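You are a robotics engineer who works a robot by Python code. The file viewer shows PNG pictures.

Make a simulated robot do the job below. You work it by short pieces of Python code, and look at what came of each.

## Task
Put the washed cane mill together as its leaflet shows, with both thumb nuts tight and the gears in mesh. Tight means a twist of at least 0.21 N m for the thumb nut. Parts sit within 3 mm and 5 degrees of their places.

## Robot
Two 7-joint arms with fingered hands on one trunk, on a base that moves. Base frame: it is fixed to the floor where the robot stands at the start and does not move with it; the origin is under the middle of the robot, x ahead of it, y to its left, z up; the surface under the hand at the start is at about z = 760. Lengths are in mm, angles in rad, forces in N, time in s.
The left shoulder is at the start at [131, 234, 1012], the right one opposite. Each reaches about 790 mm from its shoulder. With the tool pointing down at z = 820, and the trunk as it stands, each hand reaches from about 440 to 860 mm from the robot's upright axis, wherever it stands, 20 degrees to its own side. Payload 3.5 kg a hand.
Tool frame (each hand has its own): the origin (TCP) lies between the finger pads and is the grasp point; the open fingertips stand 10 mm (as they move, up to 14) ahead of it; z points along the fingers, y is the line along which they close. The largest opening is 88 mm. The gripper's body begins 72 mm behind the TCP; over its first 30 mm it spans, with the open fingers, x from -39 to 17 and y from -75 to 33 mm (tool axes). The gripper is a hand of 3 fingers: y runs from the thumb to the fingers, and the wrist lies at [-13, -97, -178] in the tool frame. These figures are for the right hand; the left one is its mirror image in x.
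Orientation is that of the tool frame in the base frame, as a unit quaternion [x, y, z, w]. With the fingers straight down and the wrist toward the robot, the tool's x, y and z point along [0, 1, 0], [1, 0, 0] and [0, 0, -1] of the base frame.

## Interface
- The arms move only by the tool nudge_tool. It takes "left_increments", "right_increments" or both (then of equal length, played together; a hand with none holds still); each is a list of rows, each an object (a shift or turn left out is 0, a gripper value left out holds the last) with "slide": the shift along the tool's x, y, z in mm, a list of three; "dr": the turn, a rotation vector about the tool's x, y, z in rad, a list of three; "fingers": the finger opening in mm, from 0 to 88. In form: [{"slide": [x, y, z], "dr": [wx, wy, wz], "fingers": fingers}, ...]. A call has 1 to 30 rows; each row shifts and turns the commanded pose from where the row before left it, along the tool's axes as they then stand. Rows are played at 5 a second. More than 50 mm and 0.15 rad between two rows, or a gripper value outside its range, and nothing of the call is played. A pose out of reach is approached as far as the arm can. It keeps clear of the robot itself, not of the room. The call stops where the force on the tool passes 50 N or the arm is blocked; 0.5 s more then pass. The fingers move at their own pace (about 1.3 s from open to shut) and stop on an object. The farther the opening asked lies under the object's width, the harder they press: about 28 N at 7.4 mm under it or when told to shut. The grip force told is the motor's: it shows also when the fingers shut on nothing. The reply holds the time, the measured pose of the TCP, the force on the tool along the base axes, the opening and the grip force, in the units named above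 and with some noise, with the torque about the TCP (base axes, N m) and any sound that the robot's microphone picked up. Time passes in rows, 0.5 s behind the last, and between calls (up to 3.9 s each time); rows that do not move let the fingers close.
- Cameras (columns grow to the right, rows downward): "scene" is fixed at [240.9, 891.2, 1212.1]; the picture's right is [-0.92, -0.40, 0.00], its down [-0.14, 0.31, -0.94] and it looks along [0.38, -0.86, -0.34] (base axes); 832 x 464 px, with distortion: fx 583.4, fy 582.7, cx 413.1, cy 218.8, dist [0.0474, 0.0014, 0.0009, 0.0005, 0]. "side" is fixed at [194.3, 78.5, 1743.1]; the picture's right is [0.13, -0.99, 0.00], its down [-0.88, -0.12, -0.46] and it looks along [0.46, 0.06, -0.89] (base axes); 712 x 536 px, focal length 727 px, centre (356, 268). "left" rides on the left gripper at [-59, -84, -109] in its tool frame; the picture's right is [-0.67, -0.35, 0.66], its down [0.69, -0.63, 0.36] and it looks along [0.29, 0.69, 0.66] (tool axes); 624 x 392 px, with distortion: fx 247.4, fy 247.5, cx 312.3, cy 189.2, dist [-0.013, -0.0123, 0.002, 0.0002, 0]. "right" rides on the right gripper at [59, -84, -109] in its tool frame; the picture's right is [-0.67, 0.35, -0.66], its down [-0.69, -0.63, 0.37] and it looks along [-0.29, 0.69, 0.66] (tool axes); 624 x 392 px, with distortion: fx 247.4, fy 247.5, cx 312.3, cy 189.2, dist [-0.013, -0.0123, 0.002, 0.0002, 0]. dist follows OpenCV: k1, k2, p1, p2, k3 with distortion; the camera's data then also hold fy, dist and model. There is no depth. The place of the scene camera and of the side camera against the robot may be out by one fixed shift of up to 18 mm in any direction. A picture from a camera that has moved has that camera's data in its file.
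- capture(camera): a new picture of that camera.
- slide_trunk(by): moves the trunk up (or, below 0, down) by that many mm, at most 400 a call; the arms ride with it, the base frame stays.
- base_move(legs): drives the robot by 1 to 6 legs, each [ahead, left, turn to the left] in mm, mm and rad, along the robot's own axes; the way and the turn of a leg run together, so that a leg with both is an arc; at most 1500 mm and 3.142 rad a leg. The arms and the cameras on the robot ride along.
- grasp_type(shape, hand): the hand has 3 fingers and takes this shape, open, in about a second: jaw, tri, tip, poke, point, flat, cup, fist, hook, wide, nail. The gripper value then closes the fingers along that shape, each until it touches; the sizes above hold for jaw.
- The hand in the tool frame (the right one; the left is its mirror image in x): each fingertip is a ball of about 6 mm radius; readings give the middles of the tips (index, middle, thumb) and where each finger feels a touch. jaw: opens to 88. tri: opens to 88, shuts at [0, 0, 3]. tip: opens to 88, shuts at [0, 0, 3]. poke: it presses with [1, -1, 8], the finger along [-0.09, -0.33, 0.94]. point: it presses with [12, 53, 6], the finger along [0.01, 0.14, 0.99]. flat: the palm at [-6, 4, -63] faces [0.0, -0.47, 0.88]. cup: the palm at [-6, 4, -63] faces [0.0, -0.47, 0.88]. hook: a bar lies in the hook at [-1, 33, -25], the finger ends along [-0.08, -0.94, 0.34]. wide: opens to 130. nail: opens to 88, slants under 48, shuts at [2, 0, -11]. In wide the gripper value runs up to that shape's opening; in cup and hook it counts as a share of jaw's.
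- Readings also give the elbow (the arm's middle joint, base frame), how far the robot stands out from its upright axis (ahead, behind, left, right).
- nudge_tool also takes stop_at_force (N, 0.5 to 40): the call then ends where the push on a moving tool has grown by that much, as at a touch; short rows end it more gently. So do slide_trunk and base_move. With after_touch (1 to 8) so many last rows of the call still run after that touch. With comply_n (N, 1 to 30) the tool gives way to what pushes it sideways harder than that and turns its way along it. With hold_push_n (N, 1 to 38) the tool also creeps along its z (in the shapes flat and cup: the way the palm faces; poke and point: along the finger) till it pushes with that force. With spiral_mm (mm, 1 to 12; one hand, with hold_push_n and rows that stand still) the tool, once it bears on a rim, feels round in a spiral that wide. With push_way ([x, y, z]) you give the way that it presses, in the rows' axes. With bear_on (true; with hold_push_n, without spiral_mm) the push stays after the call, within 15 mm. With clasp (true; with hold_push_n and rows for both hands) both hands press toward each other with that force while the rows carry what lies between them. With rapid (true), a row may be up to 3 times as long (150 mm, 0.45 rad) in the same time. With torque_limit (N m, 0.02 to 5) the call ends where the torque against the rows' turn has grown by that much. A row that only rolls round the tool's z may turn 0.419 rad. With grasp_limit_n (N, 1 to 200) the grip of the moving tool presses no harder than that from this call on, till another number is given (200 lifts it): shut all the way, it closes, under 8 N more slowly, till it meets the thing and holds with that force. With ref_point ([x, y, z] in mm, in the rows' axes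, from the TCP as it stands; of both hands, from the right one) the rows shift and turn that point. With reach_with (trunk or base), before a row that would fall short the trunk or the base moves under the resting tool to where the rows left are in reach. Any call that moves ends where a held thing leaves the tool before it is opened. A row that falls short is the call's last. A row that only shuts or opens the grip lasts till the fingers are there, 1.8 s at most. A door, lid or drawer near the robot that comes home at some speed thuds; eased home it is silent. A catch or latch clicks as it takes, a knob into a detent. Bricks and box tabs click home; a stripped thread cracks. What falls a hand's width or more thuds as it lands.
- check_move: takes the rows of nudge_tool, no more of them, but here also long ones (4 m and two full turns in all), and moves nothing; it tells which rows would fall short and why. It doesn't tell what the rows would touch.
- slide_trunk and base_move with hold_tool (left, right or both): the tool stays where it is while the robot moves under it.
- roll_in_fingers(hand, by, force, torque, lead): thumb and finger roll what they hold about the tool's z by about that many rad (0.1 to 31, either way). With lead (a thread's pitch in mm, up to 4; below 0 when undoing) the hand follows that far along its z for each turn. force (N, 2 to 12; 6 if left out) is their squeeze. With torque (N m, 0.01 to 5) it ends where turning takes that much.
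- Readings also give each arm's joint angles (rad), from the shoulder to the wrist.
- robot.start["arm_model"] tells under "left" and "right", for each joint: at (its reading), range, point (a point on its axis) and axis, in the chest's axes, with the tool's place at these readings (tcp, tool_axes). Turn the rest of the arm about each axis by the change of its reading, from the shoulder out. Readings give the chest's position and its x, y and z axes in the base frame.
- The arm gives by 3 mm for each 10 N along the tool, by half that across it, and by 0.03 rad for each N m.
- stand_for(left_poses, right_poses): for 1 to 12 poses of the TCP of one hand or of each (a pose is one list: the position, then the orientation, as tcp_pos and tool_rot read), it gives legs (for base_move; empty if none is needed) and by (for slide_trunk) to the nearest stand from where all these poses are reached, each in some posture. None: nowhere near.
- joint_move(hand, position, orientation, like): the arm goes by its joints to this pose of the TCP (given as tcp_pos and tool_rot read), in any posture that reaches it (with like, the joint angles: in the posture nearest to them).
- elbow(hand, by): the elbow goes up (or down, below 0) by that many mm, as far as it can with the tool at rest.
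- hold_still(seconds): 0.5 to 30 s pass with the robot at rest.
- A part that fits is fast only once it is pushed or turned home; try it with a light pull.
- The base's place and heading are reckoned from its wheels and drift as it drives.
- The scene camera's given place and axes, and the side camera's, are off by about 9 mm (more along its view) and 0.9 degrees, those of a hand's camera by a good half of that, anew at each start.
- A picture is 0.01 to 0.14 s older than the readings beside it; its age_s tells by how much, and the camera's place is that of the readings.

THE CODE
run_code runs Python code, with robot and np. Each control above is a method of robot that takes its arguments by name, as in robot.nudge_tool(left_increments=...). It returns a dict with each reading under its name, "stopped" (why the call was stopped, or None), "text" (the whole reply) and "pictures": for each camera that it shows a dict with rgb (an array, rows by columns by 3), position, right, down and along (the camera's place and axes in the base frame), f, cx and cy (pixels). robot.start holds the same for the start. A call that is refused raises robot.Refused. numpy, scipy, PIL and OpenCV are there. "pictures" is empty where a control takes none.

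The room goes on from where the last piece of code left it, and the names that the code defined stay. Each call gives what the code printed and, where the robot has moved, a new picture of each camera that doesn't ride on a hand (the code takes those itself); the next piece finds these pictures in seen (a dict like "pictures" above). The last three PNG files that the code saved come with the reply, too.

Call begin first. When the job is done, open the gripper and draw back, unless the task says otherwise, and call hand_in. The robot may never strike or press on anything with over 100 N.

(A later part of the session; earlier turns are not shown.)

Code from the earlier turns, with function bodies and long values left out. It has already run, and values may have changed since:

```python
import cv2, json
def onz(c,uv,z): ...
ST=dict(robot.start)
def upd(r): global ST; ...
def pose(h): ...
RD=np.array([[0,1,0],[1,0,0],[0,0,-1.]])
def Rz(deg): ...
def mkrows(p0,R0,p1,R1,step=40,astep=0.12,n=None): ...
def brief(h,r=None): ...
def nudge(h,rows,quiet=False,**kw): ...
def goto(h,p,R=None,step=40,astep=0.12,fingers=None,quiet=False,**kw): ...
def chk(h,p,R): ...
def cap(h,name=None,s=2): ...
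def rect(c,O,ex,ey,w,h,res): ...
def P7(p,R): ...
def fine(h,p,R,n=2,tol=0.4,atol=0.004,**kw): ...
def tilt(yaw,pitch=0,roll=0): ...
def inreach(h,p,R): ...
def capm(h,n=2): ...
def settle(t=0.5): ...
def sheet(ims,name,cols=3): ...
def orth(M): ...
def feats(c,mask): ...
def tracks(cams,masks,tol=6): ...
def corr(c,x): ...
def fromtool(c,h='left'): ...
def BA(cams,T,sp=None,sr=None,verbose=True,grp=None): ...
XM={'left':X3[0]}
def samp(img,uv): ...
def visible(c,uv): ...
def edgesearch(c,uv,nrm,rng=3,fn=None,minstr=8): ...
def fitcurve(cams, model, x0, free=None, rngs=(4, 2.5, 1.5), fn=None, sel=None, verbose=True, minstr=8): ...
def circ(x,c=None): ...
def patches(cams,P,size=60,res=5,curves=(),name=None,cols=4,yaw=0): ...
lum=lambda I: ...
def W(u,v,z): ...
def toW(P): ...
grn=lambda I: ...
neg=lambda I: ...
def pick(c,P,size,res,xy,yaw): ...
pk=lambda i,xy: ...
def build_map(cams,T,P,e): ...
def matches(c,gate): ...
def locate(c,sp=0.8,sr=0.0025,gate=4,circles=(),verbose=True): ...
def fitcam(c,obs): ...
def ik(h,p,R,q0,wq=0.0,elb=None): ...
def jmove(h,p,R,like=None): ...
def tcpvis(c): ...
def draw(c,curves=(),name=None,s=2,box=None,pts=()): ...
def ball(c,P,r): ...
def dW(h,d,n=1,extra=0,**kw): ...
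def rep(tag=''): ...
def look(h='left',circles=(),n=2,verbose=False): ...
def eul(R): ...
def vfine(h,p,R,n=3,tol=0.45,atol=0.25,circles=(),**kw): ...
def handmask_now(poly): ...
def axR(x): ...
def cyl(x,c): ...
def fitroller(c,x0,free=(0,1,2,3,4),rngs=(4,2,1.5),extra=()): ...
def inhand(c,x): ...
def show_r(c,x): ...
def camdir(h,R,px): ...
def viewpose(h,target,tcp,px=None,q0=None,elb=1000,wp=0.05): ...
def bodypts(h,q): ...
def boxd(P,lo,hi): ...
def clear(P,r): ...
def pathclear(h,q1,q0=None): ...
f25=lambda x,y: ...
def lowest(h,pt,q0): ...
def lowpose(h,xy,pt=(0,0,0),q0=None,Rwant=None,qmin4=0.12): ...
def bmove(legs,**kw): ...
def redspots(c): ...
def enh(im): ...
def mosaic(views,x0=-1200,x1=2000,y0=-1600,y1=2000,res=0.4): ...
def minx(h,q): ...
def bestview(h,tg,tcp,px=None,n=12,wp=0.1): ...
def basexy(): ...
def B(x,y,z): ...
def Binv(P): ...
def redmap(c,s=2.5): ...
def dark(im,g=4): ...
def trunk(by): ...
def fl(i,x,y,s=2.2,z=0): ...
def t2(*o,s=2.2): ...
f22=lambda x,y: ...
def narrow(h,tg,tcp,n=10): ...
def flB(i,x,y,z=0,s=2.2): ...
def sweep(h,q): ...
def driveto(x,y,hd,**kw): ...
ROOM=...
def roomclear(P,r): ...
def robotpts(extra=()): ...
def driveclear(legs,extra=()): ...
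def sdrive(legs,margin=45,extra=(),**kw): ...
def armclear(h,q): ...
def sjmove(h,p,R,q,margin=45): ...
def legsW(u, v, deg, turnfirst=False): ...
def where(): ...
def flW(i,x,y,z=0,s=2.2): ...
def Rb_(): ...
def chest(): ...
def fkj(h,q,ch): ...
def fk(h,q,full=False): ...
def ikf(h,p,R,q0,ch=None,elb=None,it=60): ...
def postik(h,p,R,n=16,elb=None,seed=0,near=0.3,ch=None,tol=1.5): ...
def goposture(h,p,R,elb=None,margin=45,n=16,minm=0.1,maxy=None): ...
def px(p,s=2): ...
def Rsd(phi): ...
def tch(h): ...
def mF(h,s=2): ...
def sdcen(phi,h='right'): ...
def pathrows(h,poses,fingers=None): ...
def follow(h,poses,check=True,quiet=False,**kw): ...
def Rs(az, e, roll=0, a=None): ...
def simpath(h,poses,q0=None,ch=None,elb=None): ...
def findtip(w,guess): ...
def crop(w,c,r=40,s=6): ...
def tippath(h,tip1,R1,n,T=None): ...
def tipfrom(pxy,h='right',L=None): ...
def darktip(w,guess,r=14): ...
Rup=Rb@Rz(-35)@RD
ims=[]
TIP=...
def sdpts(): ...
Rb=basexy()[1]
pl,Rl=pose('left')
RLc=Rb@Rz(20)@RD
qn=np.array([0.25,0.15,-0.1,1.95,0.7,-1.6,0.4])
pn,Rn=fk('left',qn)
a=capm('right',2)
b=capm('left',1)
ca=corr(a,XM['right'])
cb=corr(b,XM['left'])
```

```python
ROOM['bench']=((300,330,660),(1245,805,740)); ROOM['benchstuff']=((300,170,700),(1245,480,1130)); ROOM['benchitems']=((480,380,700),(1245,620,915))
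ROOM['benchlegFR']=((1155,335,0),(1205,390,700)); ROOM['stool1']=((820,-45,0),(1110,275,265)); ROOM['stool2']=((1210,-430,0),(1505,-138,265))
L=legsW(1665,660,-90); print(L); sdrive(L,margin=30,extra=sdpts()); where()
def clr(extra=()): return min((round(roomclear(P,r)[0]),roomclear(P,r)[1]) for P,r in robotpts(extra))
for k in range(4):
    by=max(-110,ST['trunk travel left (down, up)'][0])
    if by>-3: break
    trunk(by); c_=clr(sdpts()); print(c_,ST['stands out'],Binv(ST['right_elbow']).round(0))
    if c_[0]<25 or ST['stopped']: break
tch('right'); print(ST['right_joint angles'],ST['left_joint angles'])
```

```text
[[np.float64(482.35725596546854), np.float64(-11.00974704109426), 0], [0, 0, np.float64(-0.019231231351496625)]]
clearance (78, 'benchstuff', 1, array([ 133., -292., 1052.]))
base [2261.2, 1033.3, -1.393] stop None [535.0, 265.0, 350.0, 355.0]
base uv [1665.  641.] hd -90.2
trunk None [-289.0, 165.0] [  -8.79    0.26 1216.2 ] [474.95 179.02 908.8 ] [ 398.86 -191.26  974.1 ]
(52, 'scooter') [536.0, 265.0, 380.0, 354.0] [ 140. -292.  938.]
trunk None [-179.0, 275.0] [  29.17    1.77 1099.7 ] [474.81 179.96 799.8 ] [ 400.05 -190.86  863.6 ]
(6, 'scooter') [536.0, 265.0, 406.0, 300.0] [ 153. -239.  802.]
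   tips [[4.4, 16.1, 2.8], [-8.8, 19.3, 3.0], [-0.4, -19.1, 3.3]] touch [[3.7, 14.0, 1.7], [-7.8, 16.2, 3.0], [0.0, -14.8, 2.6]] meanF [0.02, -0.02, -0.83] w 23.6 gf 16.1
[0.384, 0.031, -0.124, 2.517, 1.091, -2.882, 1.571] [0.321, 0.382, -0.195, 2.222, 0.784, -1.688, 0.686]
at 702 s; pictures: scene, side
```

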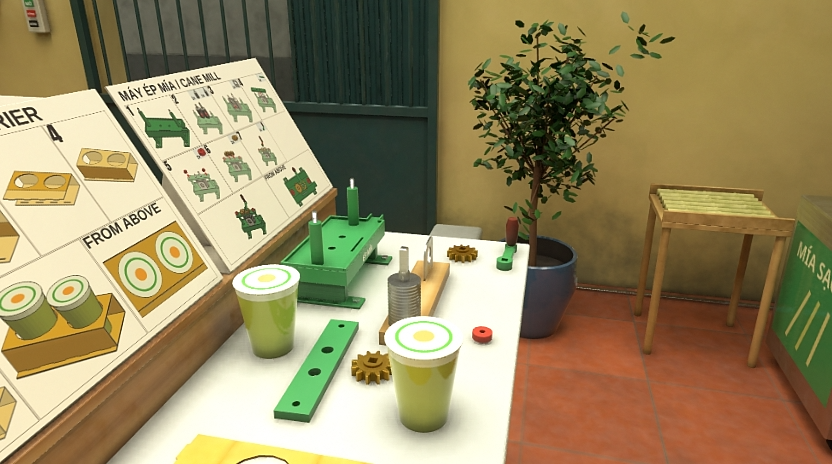

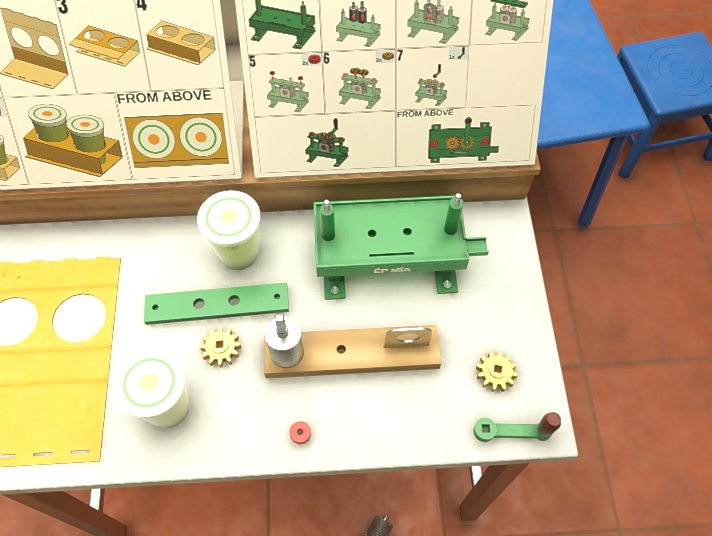

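```python
print(Binv(ST['left_elbow']))
upd(robot.elbow(hand='left',by=-30)); print(Binv(ST['left_elbow']),clr(sdpts()),ST['stands out'])
pl,Rl=pose('left'); follow('left',[(B(500,140,720),Rl),(B(480,140,580),Rl)]); print(Binv(ST['left_elbow']),clr(sdpts()),ST['stands out'])
pr,Rr=pose('right'); follow('right',[(B(440,-200,760),Rr),(B(420,-210,560),Rr)]); print(Binv(ST['right_elbow']),clr(sdpts()),ST['stands out'])
print(ST['right_joint angles'],ST['left_joint angles'])
for k in range(3):
    by=max(-90,ST['trunk travel left (down, up)'][0])
    if by>-3: break
    trunk(by); c_=clr(sdpts()); print(c_,ST['stands out'],Binv(ST['right_elbow']).round(0),Binv(ST['left_elbow']).round(0))
    if c_[0]<20 or ST['stopped']: break
tch('right'); print(ST['right_joint angles'],ST['left_joint angles'])
a=capm('right',2); b=capm('left',1); sheet([enh(a['rgb']),enh(b['rgb'])],'c1.png',2)
```

```text
[142.11 340.23 815.6 ]
[127.98 293.8  800.  ] (52, 'scooter') [535.0, 265.0, 353.0, 300.0]
left t=704.6 p [2485.5  586.   580.6] yaw/pitch/roll [-97.95  -9.7    2.75] F [ 0.2 -0.2 -0.3] T [0.   0.02 0.01] w 69.2 gf 0.0  
[101.05 293.76 797.5 ] (53, 'scooter') [540.0, 265.0, 362.0, 301.0]
right t=707.4 p [2129.7  580.2  559.2] yaw/pitch/roll [-89.77   0.11   0.11] F [-0.4  0.  -0.9] T [ 0.02 -0.03 -0.01] w 23.7 gf 16.0  
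[ 106.07 -376.6   825.3 ] (-15, 'benchitems') [540.0, 265.0, 361.0, 454.0]
[0.222, 0.541, -0.665, 1.681, 0.164, -1.169, 1.436] [0.211, 0.225, -0.375, 1.552, 0.22, -0.777, 0.391]
trunk None [-89.0, 365.0] [ 72.67   1.27 996.1 ] [480.48 141.96 491.6 ] [ 421.   -209.97  472.6 ]
(67, 'scooter') [541.0, 265.0, 340.0, 327.0] [  43. -269.  692.] [ 91. 280. 683.]
trunk None [0.0, 454.0] [122.82   0.49 887.1 ] [481.52 140.96 401.9 ] [ 421.75 -209.19  384.4 ]
(74, 'bench') [540.0, 265.0, 326.0, 361.0] [  53. -297.  589.] [ 84. 273. 573.]
   tips [[3.9, 14.7, 1.6], [-9.7, 19.5, 3.1], [-0.1, -16.7, 2.1]] touch [[3.2, 14.2, 3.5], [-7.4, 17.4, 2.8], [-1.1, -14.3, 1.9]] meanF [0.02, -0.02, -0.83] w 23.7 gf 15.5
[0.068, 0.225, -0.241, 2.082, 0.054, -1.196, 0.942] [0.201, 0.126, -0.22, 1.99, 0.234, -0.946, 0.232]
at 711 s; pictures: scene, side, c1.png
```

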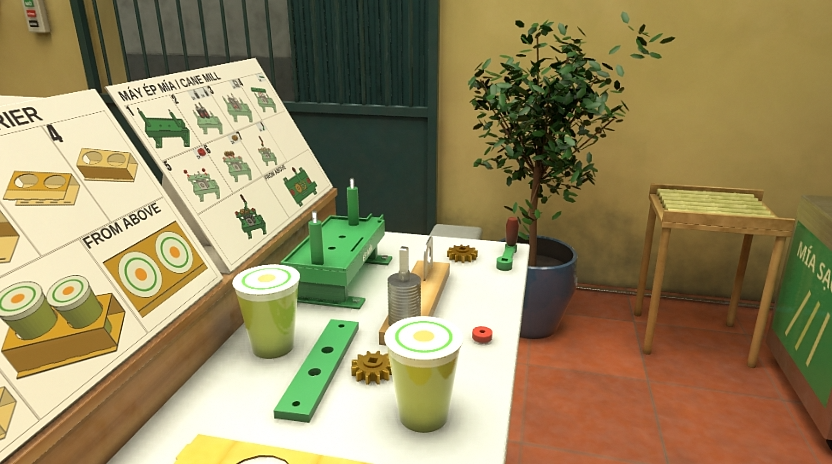

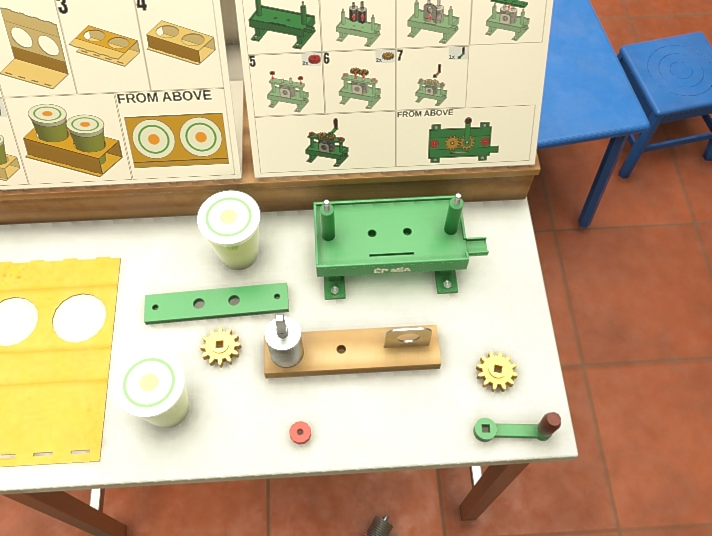

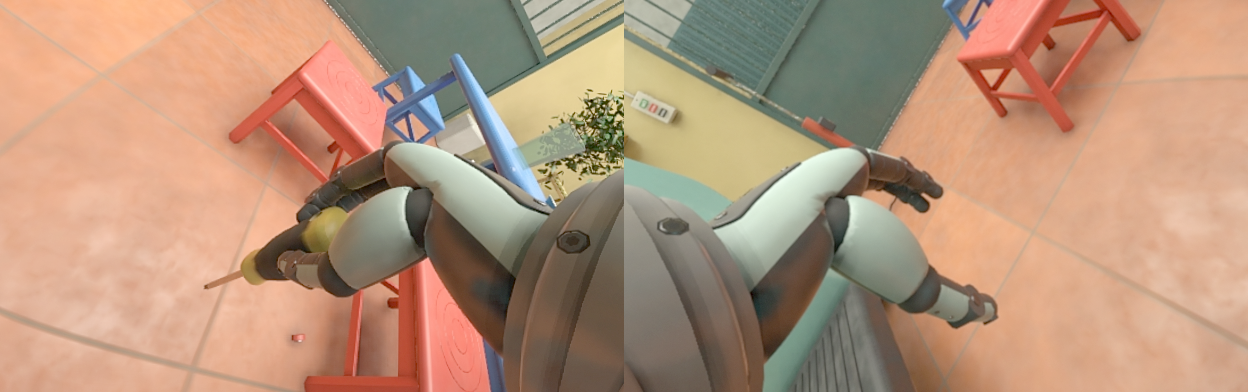

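```python
CHLOW=chest()
w=capm('right',3); ims.append(cv2.resize(w['rgb'][170:330,190:360],None,fx=3,fy=3,interpolation=cv2.INTER_CUBIC))
tp=darktip(w,(206,287),r=8); TIP=tipfrom(tp); print(tp,TIP)
for k in range(3): mF('right',0.5); tch('right'); print(sdcen(0))
sheet([cv2.resize(x,None,fx=1.3,fy=1.3,interpolation=cv2.INTER_CUBIC) for x in(ims[0],ims[-2],ims[-1])],'c1.png',3)
```

```text
[205.84 286.38] [ -8.9   -5.62 175.73]
   tips [[3.9, 14.7, 1.6], [-9.7, 19.5, 3.1], [-0.1, -16.7, 2.1]] touch [[2.9, 14.4, 3.3], [-8.2, 16.7, 2.6], [-1.5, -13.7, 2.3]] meanF [0.04, -0.11, -0.93] w 23.7 gf 15.8
[-8.8  0.4 19.2]
   tips [[3.9, 14.7, 1.6], [-9.7, 19.5, 3.1], [-0.1, -16.7, 2.1]] touch [[2.9, 13.9, 2.7], [-8.2, 16.3, 2.9], [-1.0, -14.4, 1.7]] meanF [0.06, 0.1, -0.85] w 23.7 gf 15.9
[-8.8  0.4 19.2]
   tips [[3.9, 14.7, 1.6], [-9.7, 19.5, 3.1], [-0.1, -16.7, 2.1]] touch [[3.0, 14.4, 2.5], [-8.5, 17.5, 2.9], [-1.4, -13.0, 2.3]] meanF [0.02, 0.04, -0.52] w 23.7 gf 16.2
[-8.8  0.4 19.2]
at 712 s; pictures: scene, side, c1.png
```

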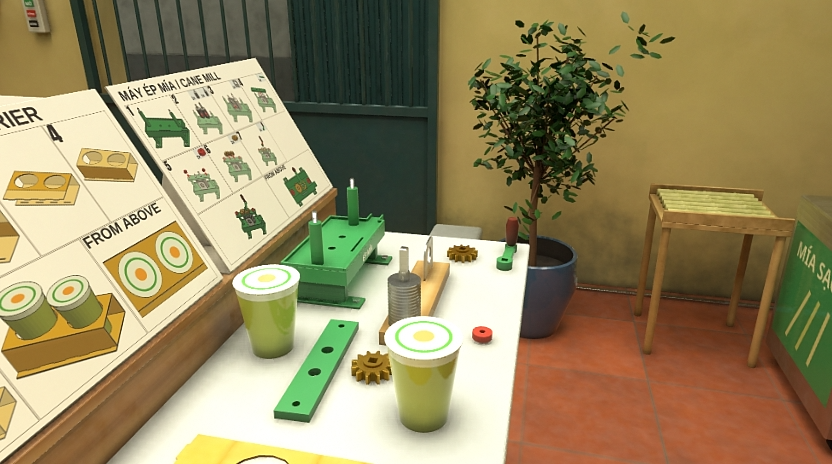

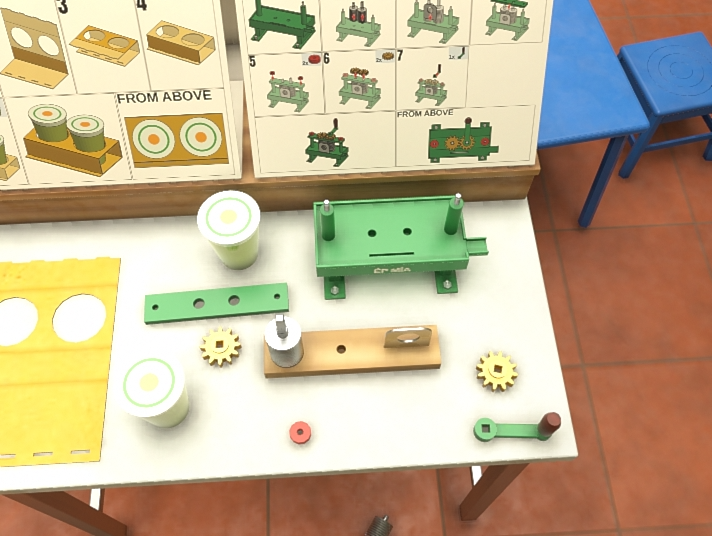

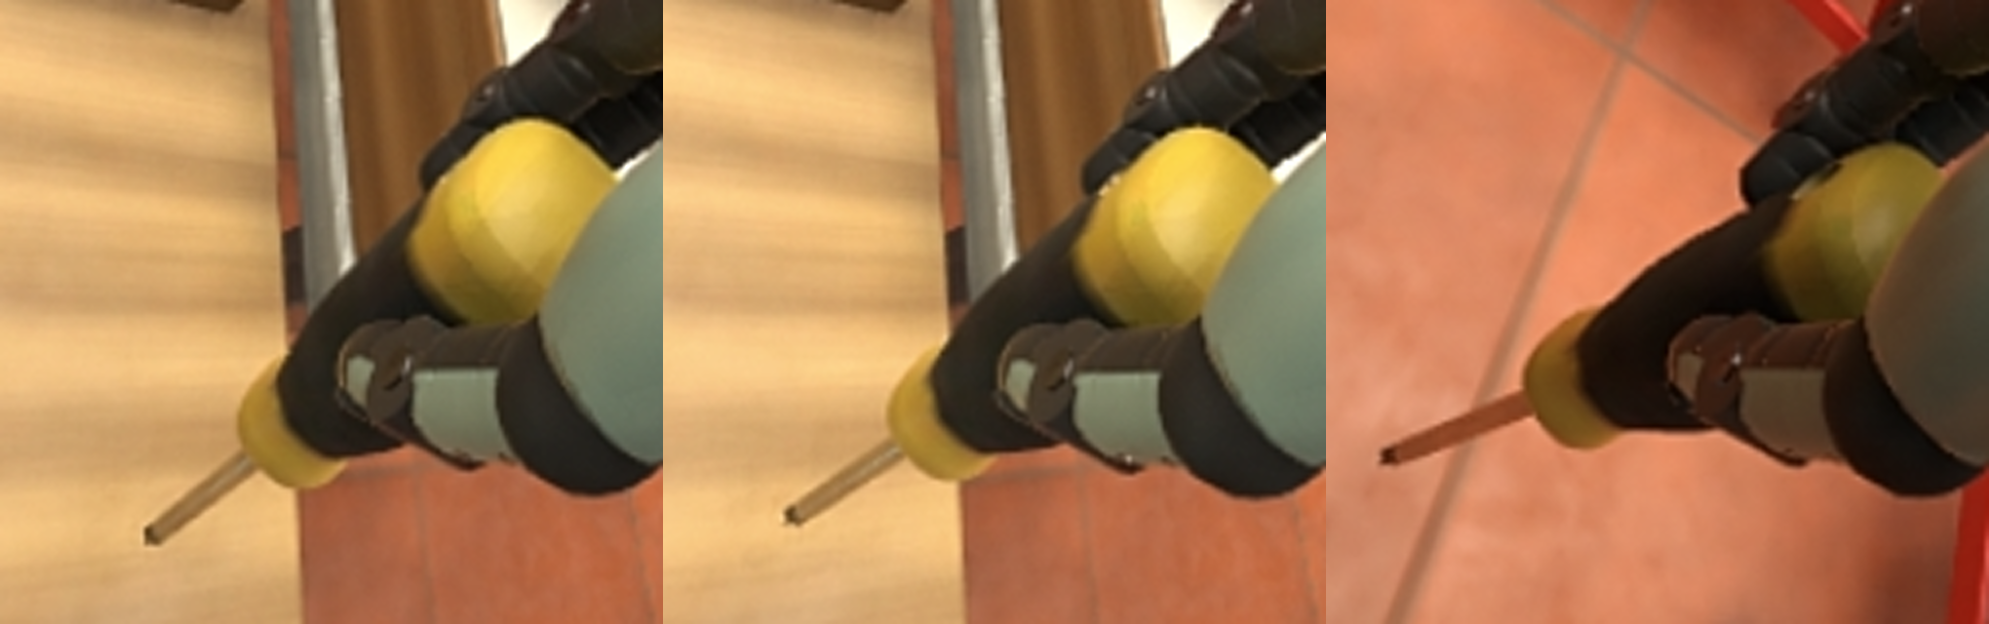

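```python
Rb=basexy()[1]; pr,Rr=pose('right')
def RLh(dn,az=-90):
    z=Rb@Rz(az)@np.array([np.cos(np.radians(dn)),0,-np.sin(np.radians(dn))]); y=Rb@Rz(az+90)@np.array([1,0,0.]); return np.c_[np.cross(y,z),y,z]
for yb,zb in((-209,384),(-150,450),(-110,470)):
  for az in(-90,-60):
    g=B(425,yb-8,zb-46); RL=RLh(12,az)
    for nm,pp in(('g',g),('pre',g-RL[:,2]*70)):
        o=postik('left',pp,RL,n=5); print(yb,zb,az,nm,[(x[1],round(x[2],2),Binv(x[3]).round(0),round(armclear('left',x[1])[0])) for x in o[:1]])
```

```text
-209 384 -90 g []
-209 384 -90 pre [(array([ 0.77,  0.11, -1.15,  0.89,  0.65,  0.62,  0.86]), np.float64(0.51), array([240., 220., 572.]), 79)]
-209 384 -60 g []
-209 384 -60 pre [(array([ 0.61, -0.16, -1.16,  0.7 ,  0.95,  1.17,  0.24]), np.float64(0.24), array([176., 150., 576.]), 79)]
-150 450 -90 g [(array([ 0.63,  0.14, -0.95,  1.21,  0.66,  0.31,  0.79]), np.float64(0.54), array([204., 239., 565.]), 79)]
-150 450 -90 pre [(array([ 0.69,  0.43, -1.14,  1.46,  1.13,  0.43,  0.49]), np.float64(0.84), array([232., 320., 581.]), 28)]
-150 450 -60 g [(array([ 0.9 ,  0.04, -1.57,  1.09, -0.78, -1.43, -2.42]), np.float64(0.44), array([259., 190., 580.]), 79)]
-150 450 -60 pre [(array([ 0.23,  0.03, -0.85,  1.39,  0.89,  0.7 ,  0.11]), np.float64(0.43), array([ 83., 223., 573.]), 79)]
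-110 470 -90 g [(array([ 0.61,  0.3 , -0.99,  1.42,  0.98,  0.28,  0.57]), np.float64(0.7), array([205., 289., 569.]), 59)]
-110 470 -90 pre [(array([ 0.27,  0.16, -0.47,  1.6 ,  1.94, -0.41, -0.38]), np.float64(0.56), array([103., 271., 569.]), 77)]
-110 470 -60 g [(array([ 0.88,  0.21, -1.56,  1.35, -0.75, -1.46, -2.5 ]), np.float64(0.5), array([267., 242., 579.]), 79)]
-110 470 -60 pre [(array([ 0.08,  0.05, -0.71,  1.59,  0.79,  0.49,  0.22]), np.float64(0.45), array([ 42., 236., 586.]), 79)]
at 712 s; pictures: none, as the robot has not moved
```

```python
print(upd(robot.grasp_type(shape='jaw',hand='left'))['stopped'])
follow('right',[(B(425,-140,455),Rr)]); pr,Rr=pose('right'); tch('right')
g=pr+Rr@np.array([-8.8,-1.3,48]); RL=RLh(12,-80); pre=g-RL[:,2]*70
qL=ikf('left',pre,RL,np.array([0.5,0.25,-1.0,1.45,1.0,0.5,0.4]))[0]; print(qL,Binv(fk('left',qL,True)[2][3]))
sjmove('left',pre,RL,qL,margin=30); print(clr(sdpts()))
wl=capm('left',3); wr=capm('right',2); pr,Rr=pose('right')
ax=np.array([pr+Rr@(np.array([-8.8,0.4,3])*(1-s)+TIP*s) for s in np.linspace(-0.2,1,25)])
draw(corr(wl,XM['left']),[ax,[g]],'c1.png'); draw(corr(wr,XM['right']),[ax,[g]],'c2.png')
```

```text
None
right t=714.3 p [2198.1  591.2  451.8] yaw/pitch/roll [-89.66  -0.     0.23] F [-0.2  0.  -1.3] T [ 0.01 -0.05 -0.03] w 23.8 gf 16.1  
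   tips [[5.9, 14.0, 1.6], [-9.7, 19.5, 3.1], [-0.1, -16.7, 2.1]] touch [[2.8, 14.0, 3.1], [-8.0, 16.6, 3.0], [-1.8, -13.7, 1.5]] meanF [0.02, 0.04, -0.52] w 23.8 gf 16.1
[ 0.44  0.32 -0.93  1.51  1.05  0.41  0.34] [154.34 300.49 567.66]
arm clearance (np.float64(47.38150504912187), 'scooter')
left t=716.1 p [2253.9  616.4  418.1] yaw/pitch/roll [-69.85   0.05 -78.2 ] F [-0.3  0.2 -0.2] T [ 0.01 -0.02 -0.03] w 88.0 gf 0.1  
   q [0.417, 0.3, -0.913, 1.522, 1.026, 0.387, 0.347] elbow [2581.5, 943.5, 566.9]
(51, 'scooter')
at 716 s; pictures: scene, side, c1.png, c2.png
```

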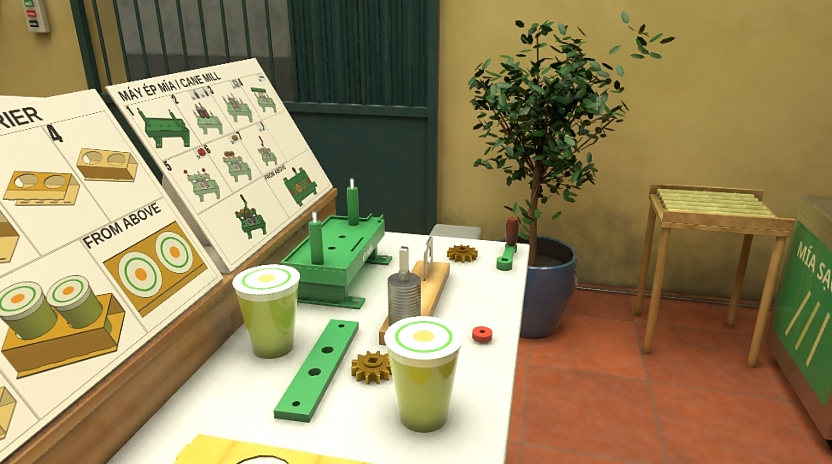

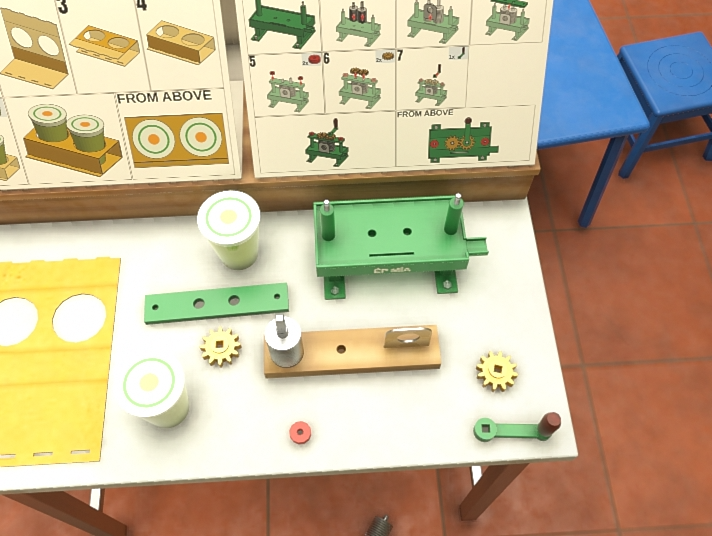

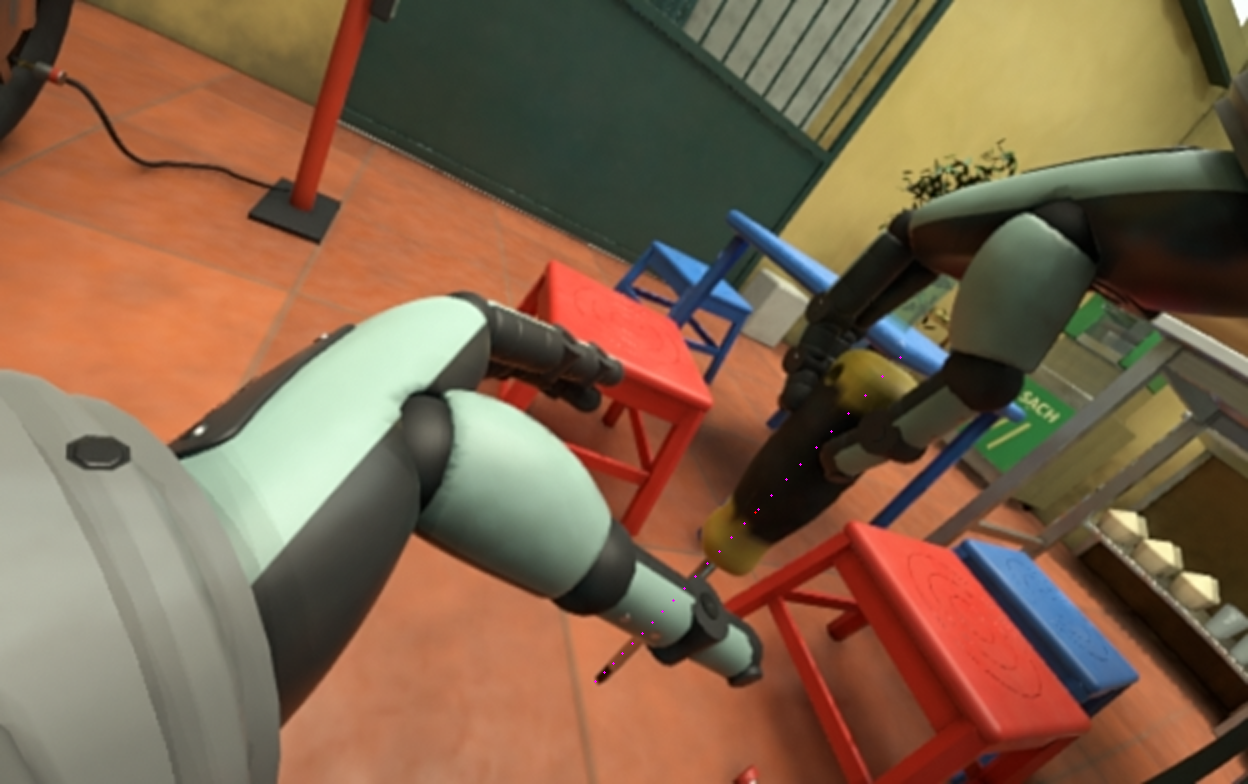

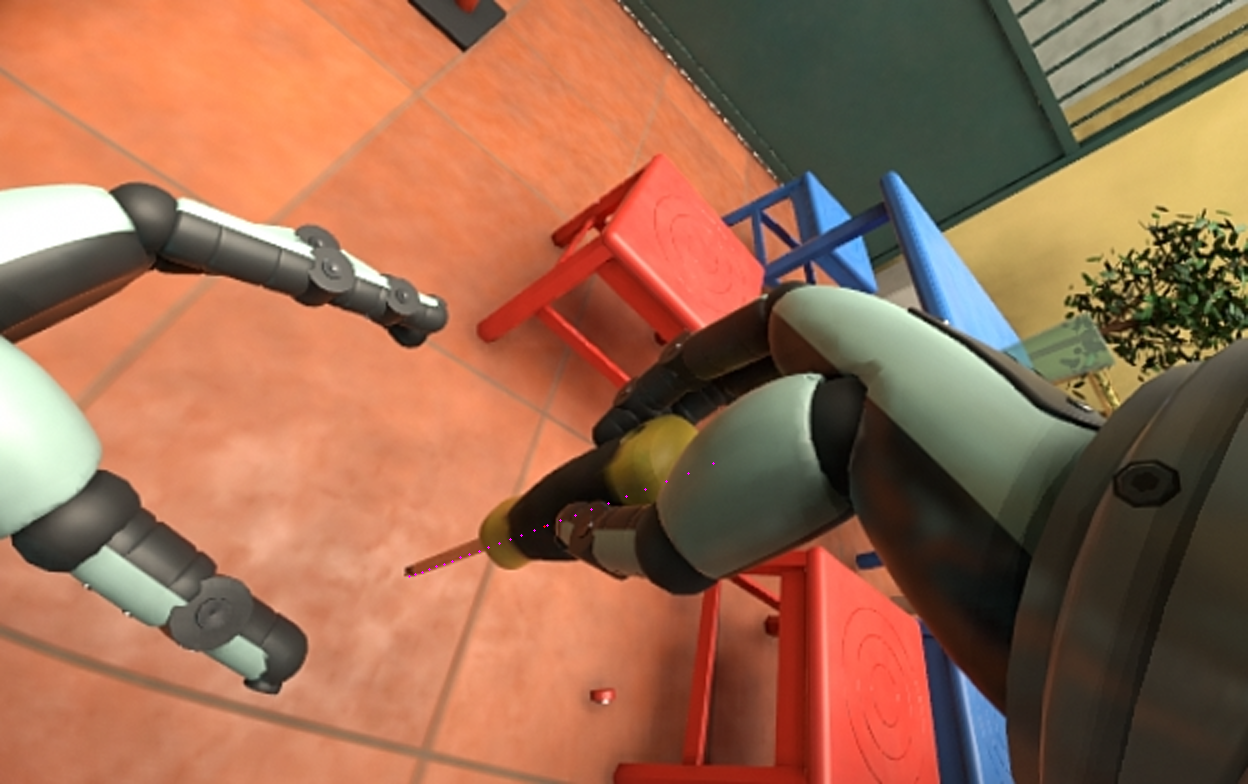

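```python
g=pr+Rr@np.array([-8.3,-1.0,42]); gl=g-RL[:,2]*1.5
follow('left',[(gl-RL[:,2]*25,RL)]); nudge('left',[{'fingers':52},{},{}],quiet=True)
r=goto('left',gl,RL,step=6,stop_at_force=2); pl,Rl=pose('left'); print('axis in left tool',Rl.T@(g-pl),clr())
wl=capm('left',3); wr=capm('right',2)
sheet([draw(corr(wl,XM['left']),[ax,[g]],s=3,box=(220,100,520,380)),draw(corr(wr,XM['right']),[ax,[g]],s=3,box=(120,100,420,380))],'c1.png',2)
```

```text
left t=717.4 p [2213.7  600.7  414.4] yaw/pitch/roll [-69.86  -0.01 -77.88] F [ 0.  -0.3 -0.3] T [-0.02 -0.01 -0.02] w 88.0 gf 0.1  
left t=720.5 p [2192.2  592.4  409.4] yaw/pitch/roll [-69.86  -0.01 -77.88] F [0.  0.4 0.6] T [ 0.04  0.   -0.01] w 52.2 gf 0.1  
axis in left tool [-0.53 -0.58  2.23] (83, 'bench')
at 721 s; pictures: scene, side, c1.png
```

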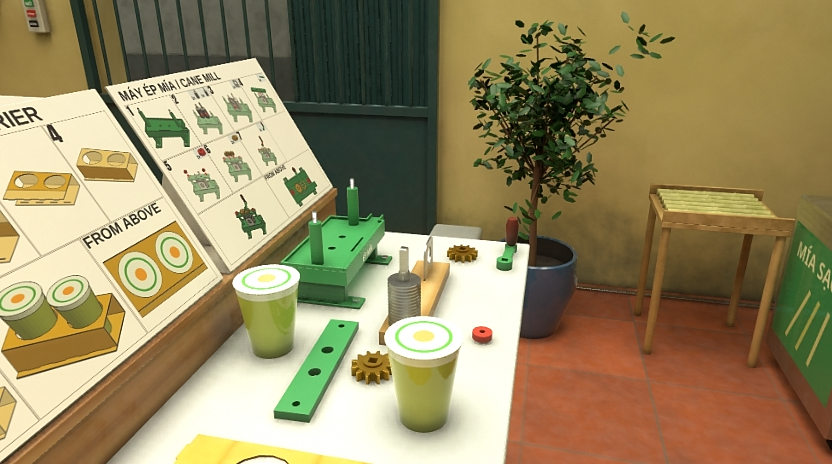

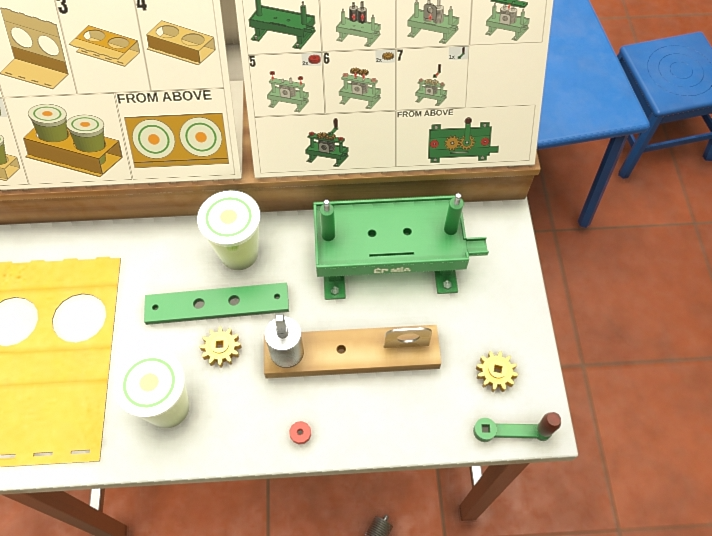

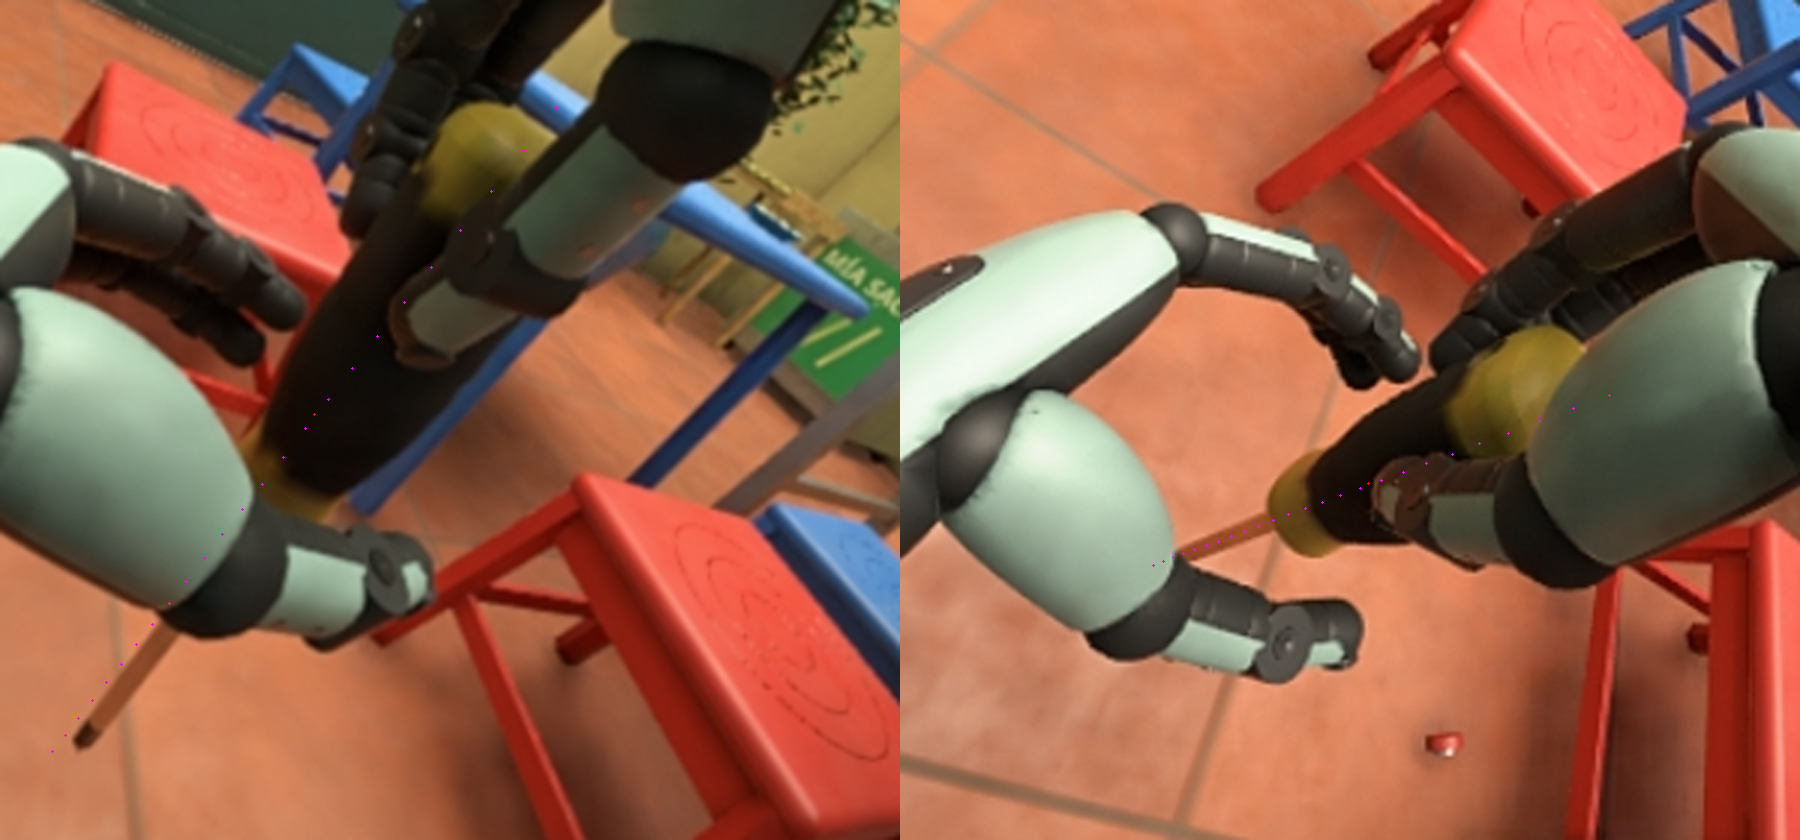

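```python
nudge('left',[{'slide':[0,-2,4.5]},{},{}])
nudge('left',[{'fingers':0},{},{},{}],grasp_limit_n=5,quiet=True); tch('left'); tch('right')
nudge('left',[{'fingers':0},{},{},{},{}],grasp_limit_n=11,quiet=True); tch('left'); tch('right')
wl=capm('left',2); wr=capm('right',2)
sheet([draw(corr(wl,XM['left']),[],s=3,box=(220,100,520,380)),draw(corr(wr,XM['right']),[],s=3,box=(120,100,420,380))],'c1.png',2)
```

```text
left t=721.2 p [2186.5  594.4  409.6] yaw/pitch/roll [-69.86  -0.01 -77.88] F [0.2 0.4 0.5] T [ 0.03  0.01 -0.01] w 52.2 gf 0.1  
   tips [[-4.5, 19.3, 4.0], [8.4, 14.8, 2.9], [0.0, -19.1, 2.0]] touch [[-5.6, 15.2, 3.1], [8.6, 11.6, 3.9], [-0.4, -14.8, 1.6]] meanF [-0.12, -0.93, -0.02] w 23.3 gf 4.8
   tips [[5.9, 14.0, 1.6], [-10.2, 19.4, 3.2], [-1.2, -17.5, 1.7]] touch [[1.7, 13.2, 2.2], [-8.5, 18.0, 2.3], [-0.7, -14.3, 2.7]] meanF [-0.15, 1.01, -0.7] w 23.2 gf 15.9
   tips [[-4.9, 17.7, 3.4], [9.6, 15.3, 2.3], [-0.1, -17.2, 1.5]] touch [[-6.0, 14.5, 3.1], [10.1, 11.3, 4.0], [-1.2, -14.3, 2.9]] meanF [0.17, -2.12, -0.18] w 21.8 gf 11.2
   tips [[5.9, 14.0, 1.6], [-10.2, 19.4, 3.2], [-1.2, -17.5, 1.7]] touch [[1.9, 12.1, 1.9], [-9.2, 16.9, 2.5], [-1.4, -13.8, 2.8]] meanF [0.0, 2.11, -0.39] w 23.2 gf 15.9
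at 725 s; pictures: scene, side, c1.png
```

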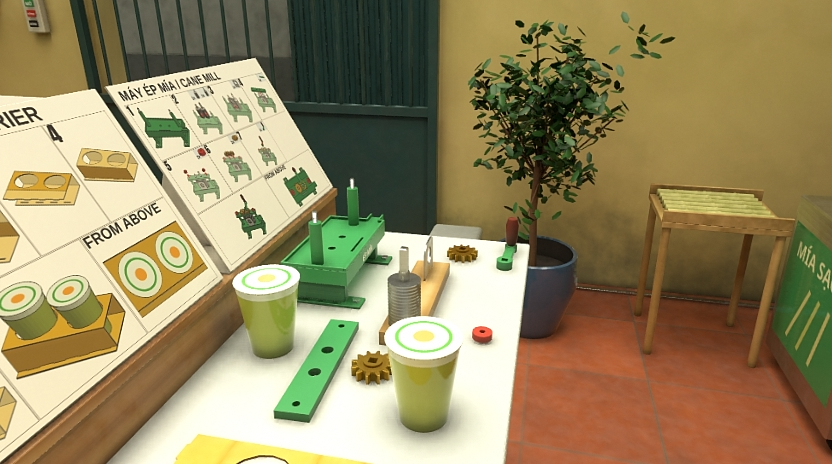

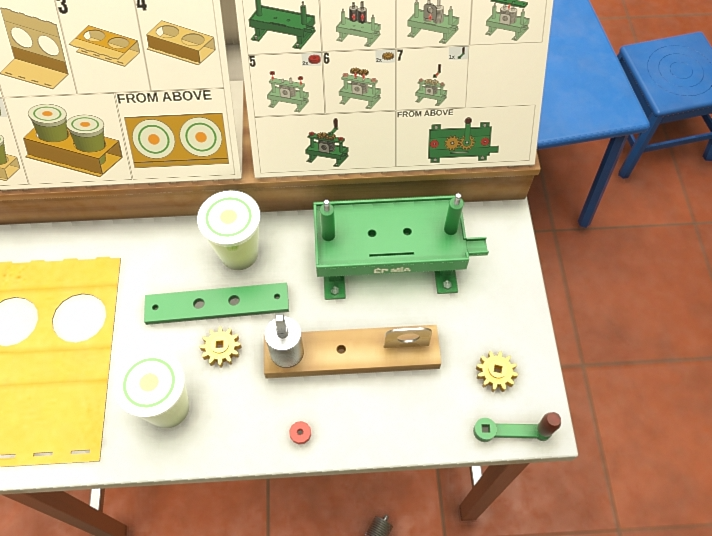

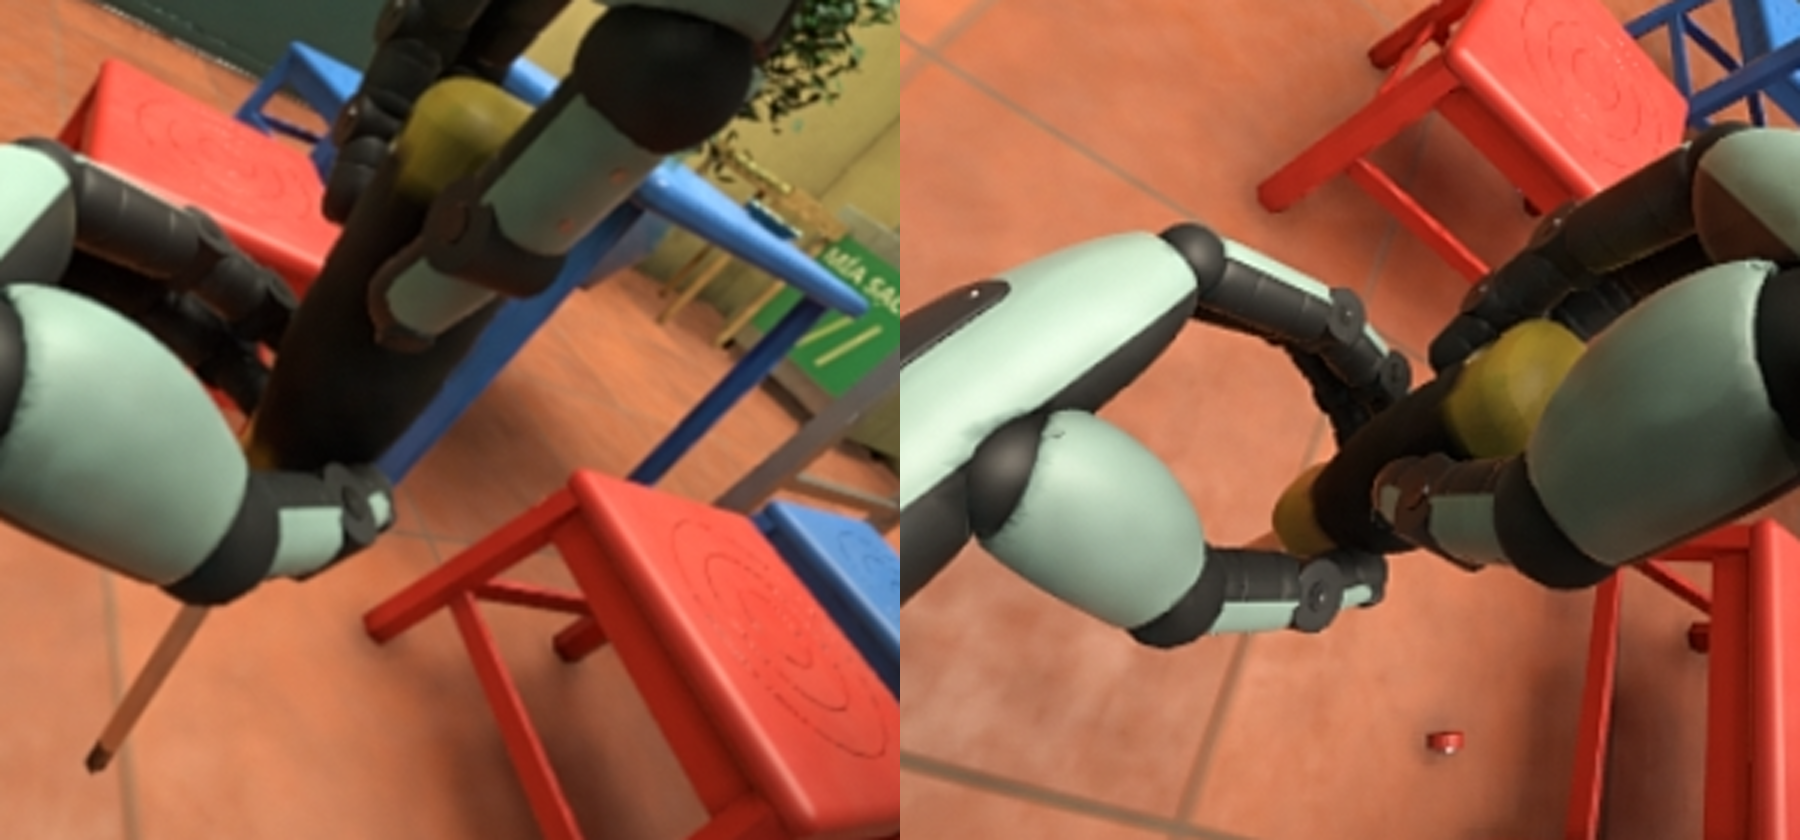

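```python
nudge('right',[{'fingers':34},{},{}],quiet=True); tch('left'); tch('right')
wl=capm('left',2); wr=capm('right',3)
sheet([draw(corr(wl,XM['left']),[],s=4,box=(260,90,460,290)),draw(corr(wr,XM['right']),[],s=5,box=(220,160,380,320))],'c1.png',2)
```

```text
tips [[-4.9, 17.7, 3.4], [9.6, 15.3, 2.3], [0.3, -18.2, 2.5]] touch [[-4.4, 14.7, 2.0], [9.6, 11.3, 2.8], [-1.8, -15.0, 2.9]] meanF [0.02, -0.47, -0.03] w 22.3 gf 10.9
   tips [[5.6, 21.9, 3.4], [-8.2, 23.2, 2.8], [0.2, -24.4, 2.3]] touch [[1.9, 12.1, 1.9], [-9.2, 16.9, 2.5], [-1.4, -13.8, 2.8]] meanF [-0.09, 0.53, 0.03] w 33.1 gf 0.1
at 726 s; pictures: scene, side, c1.png
```

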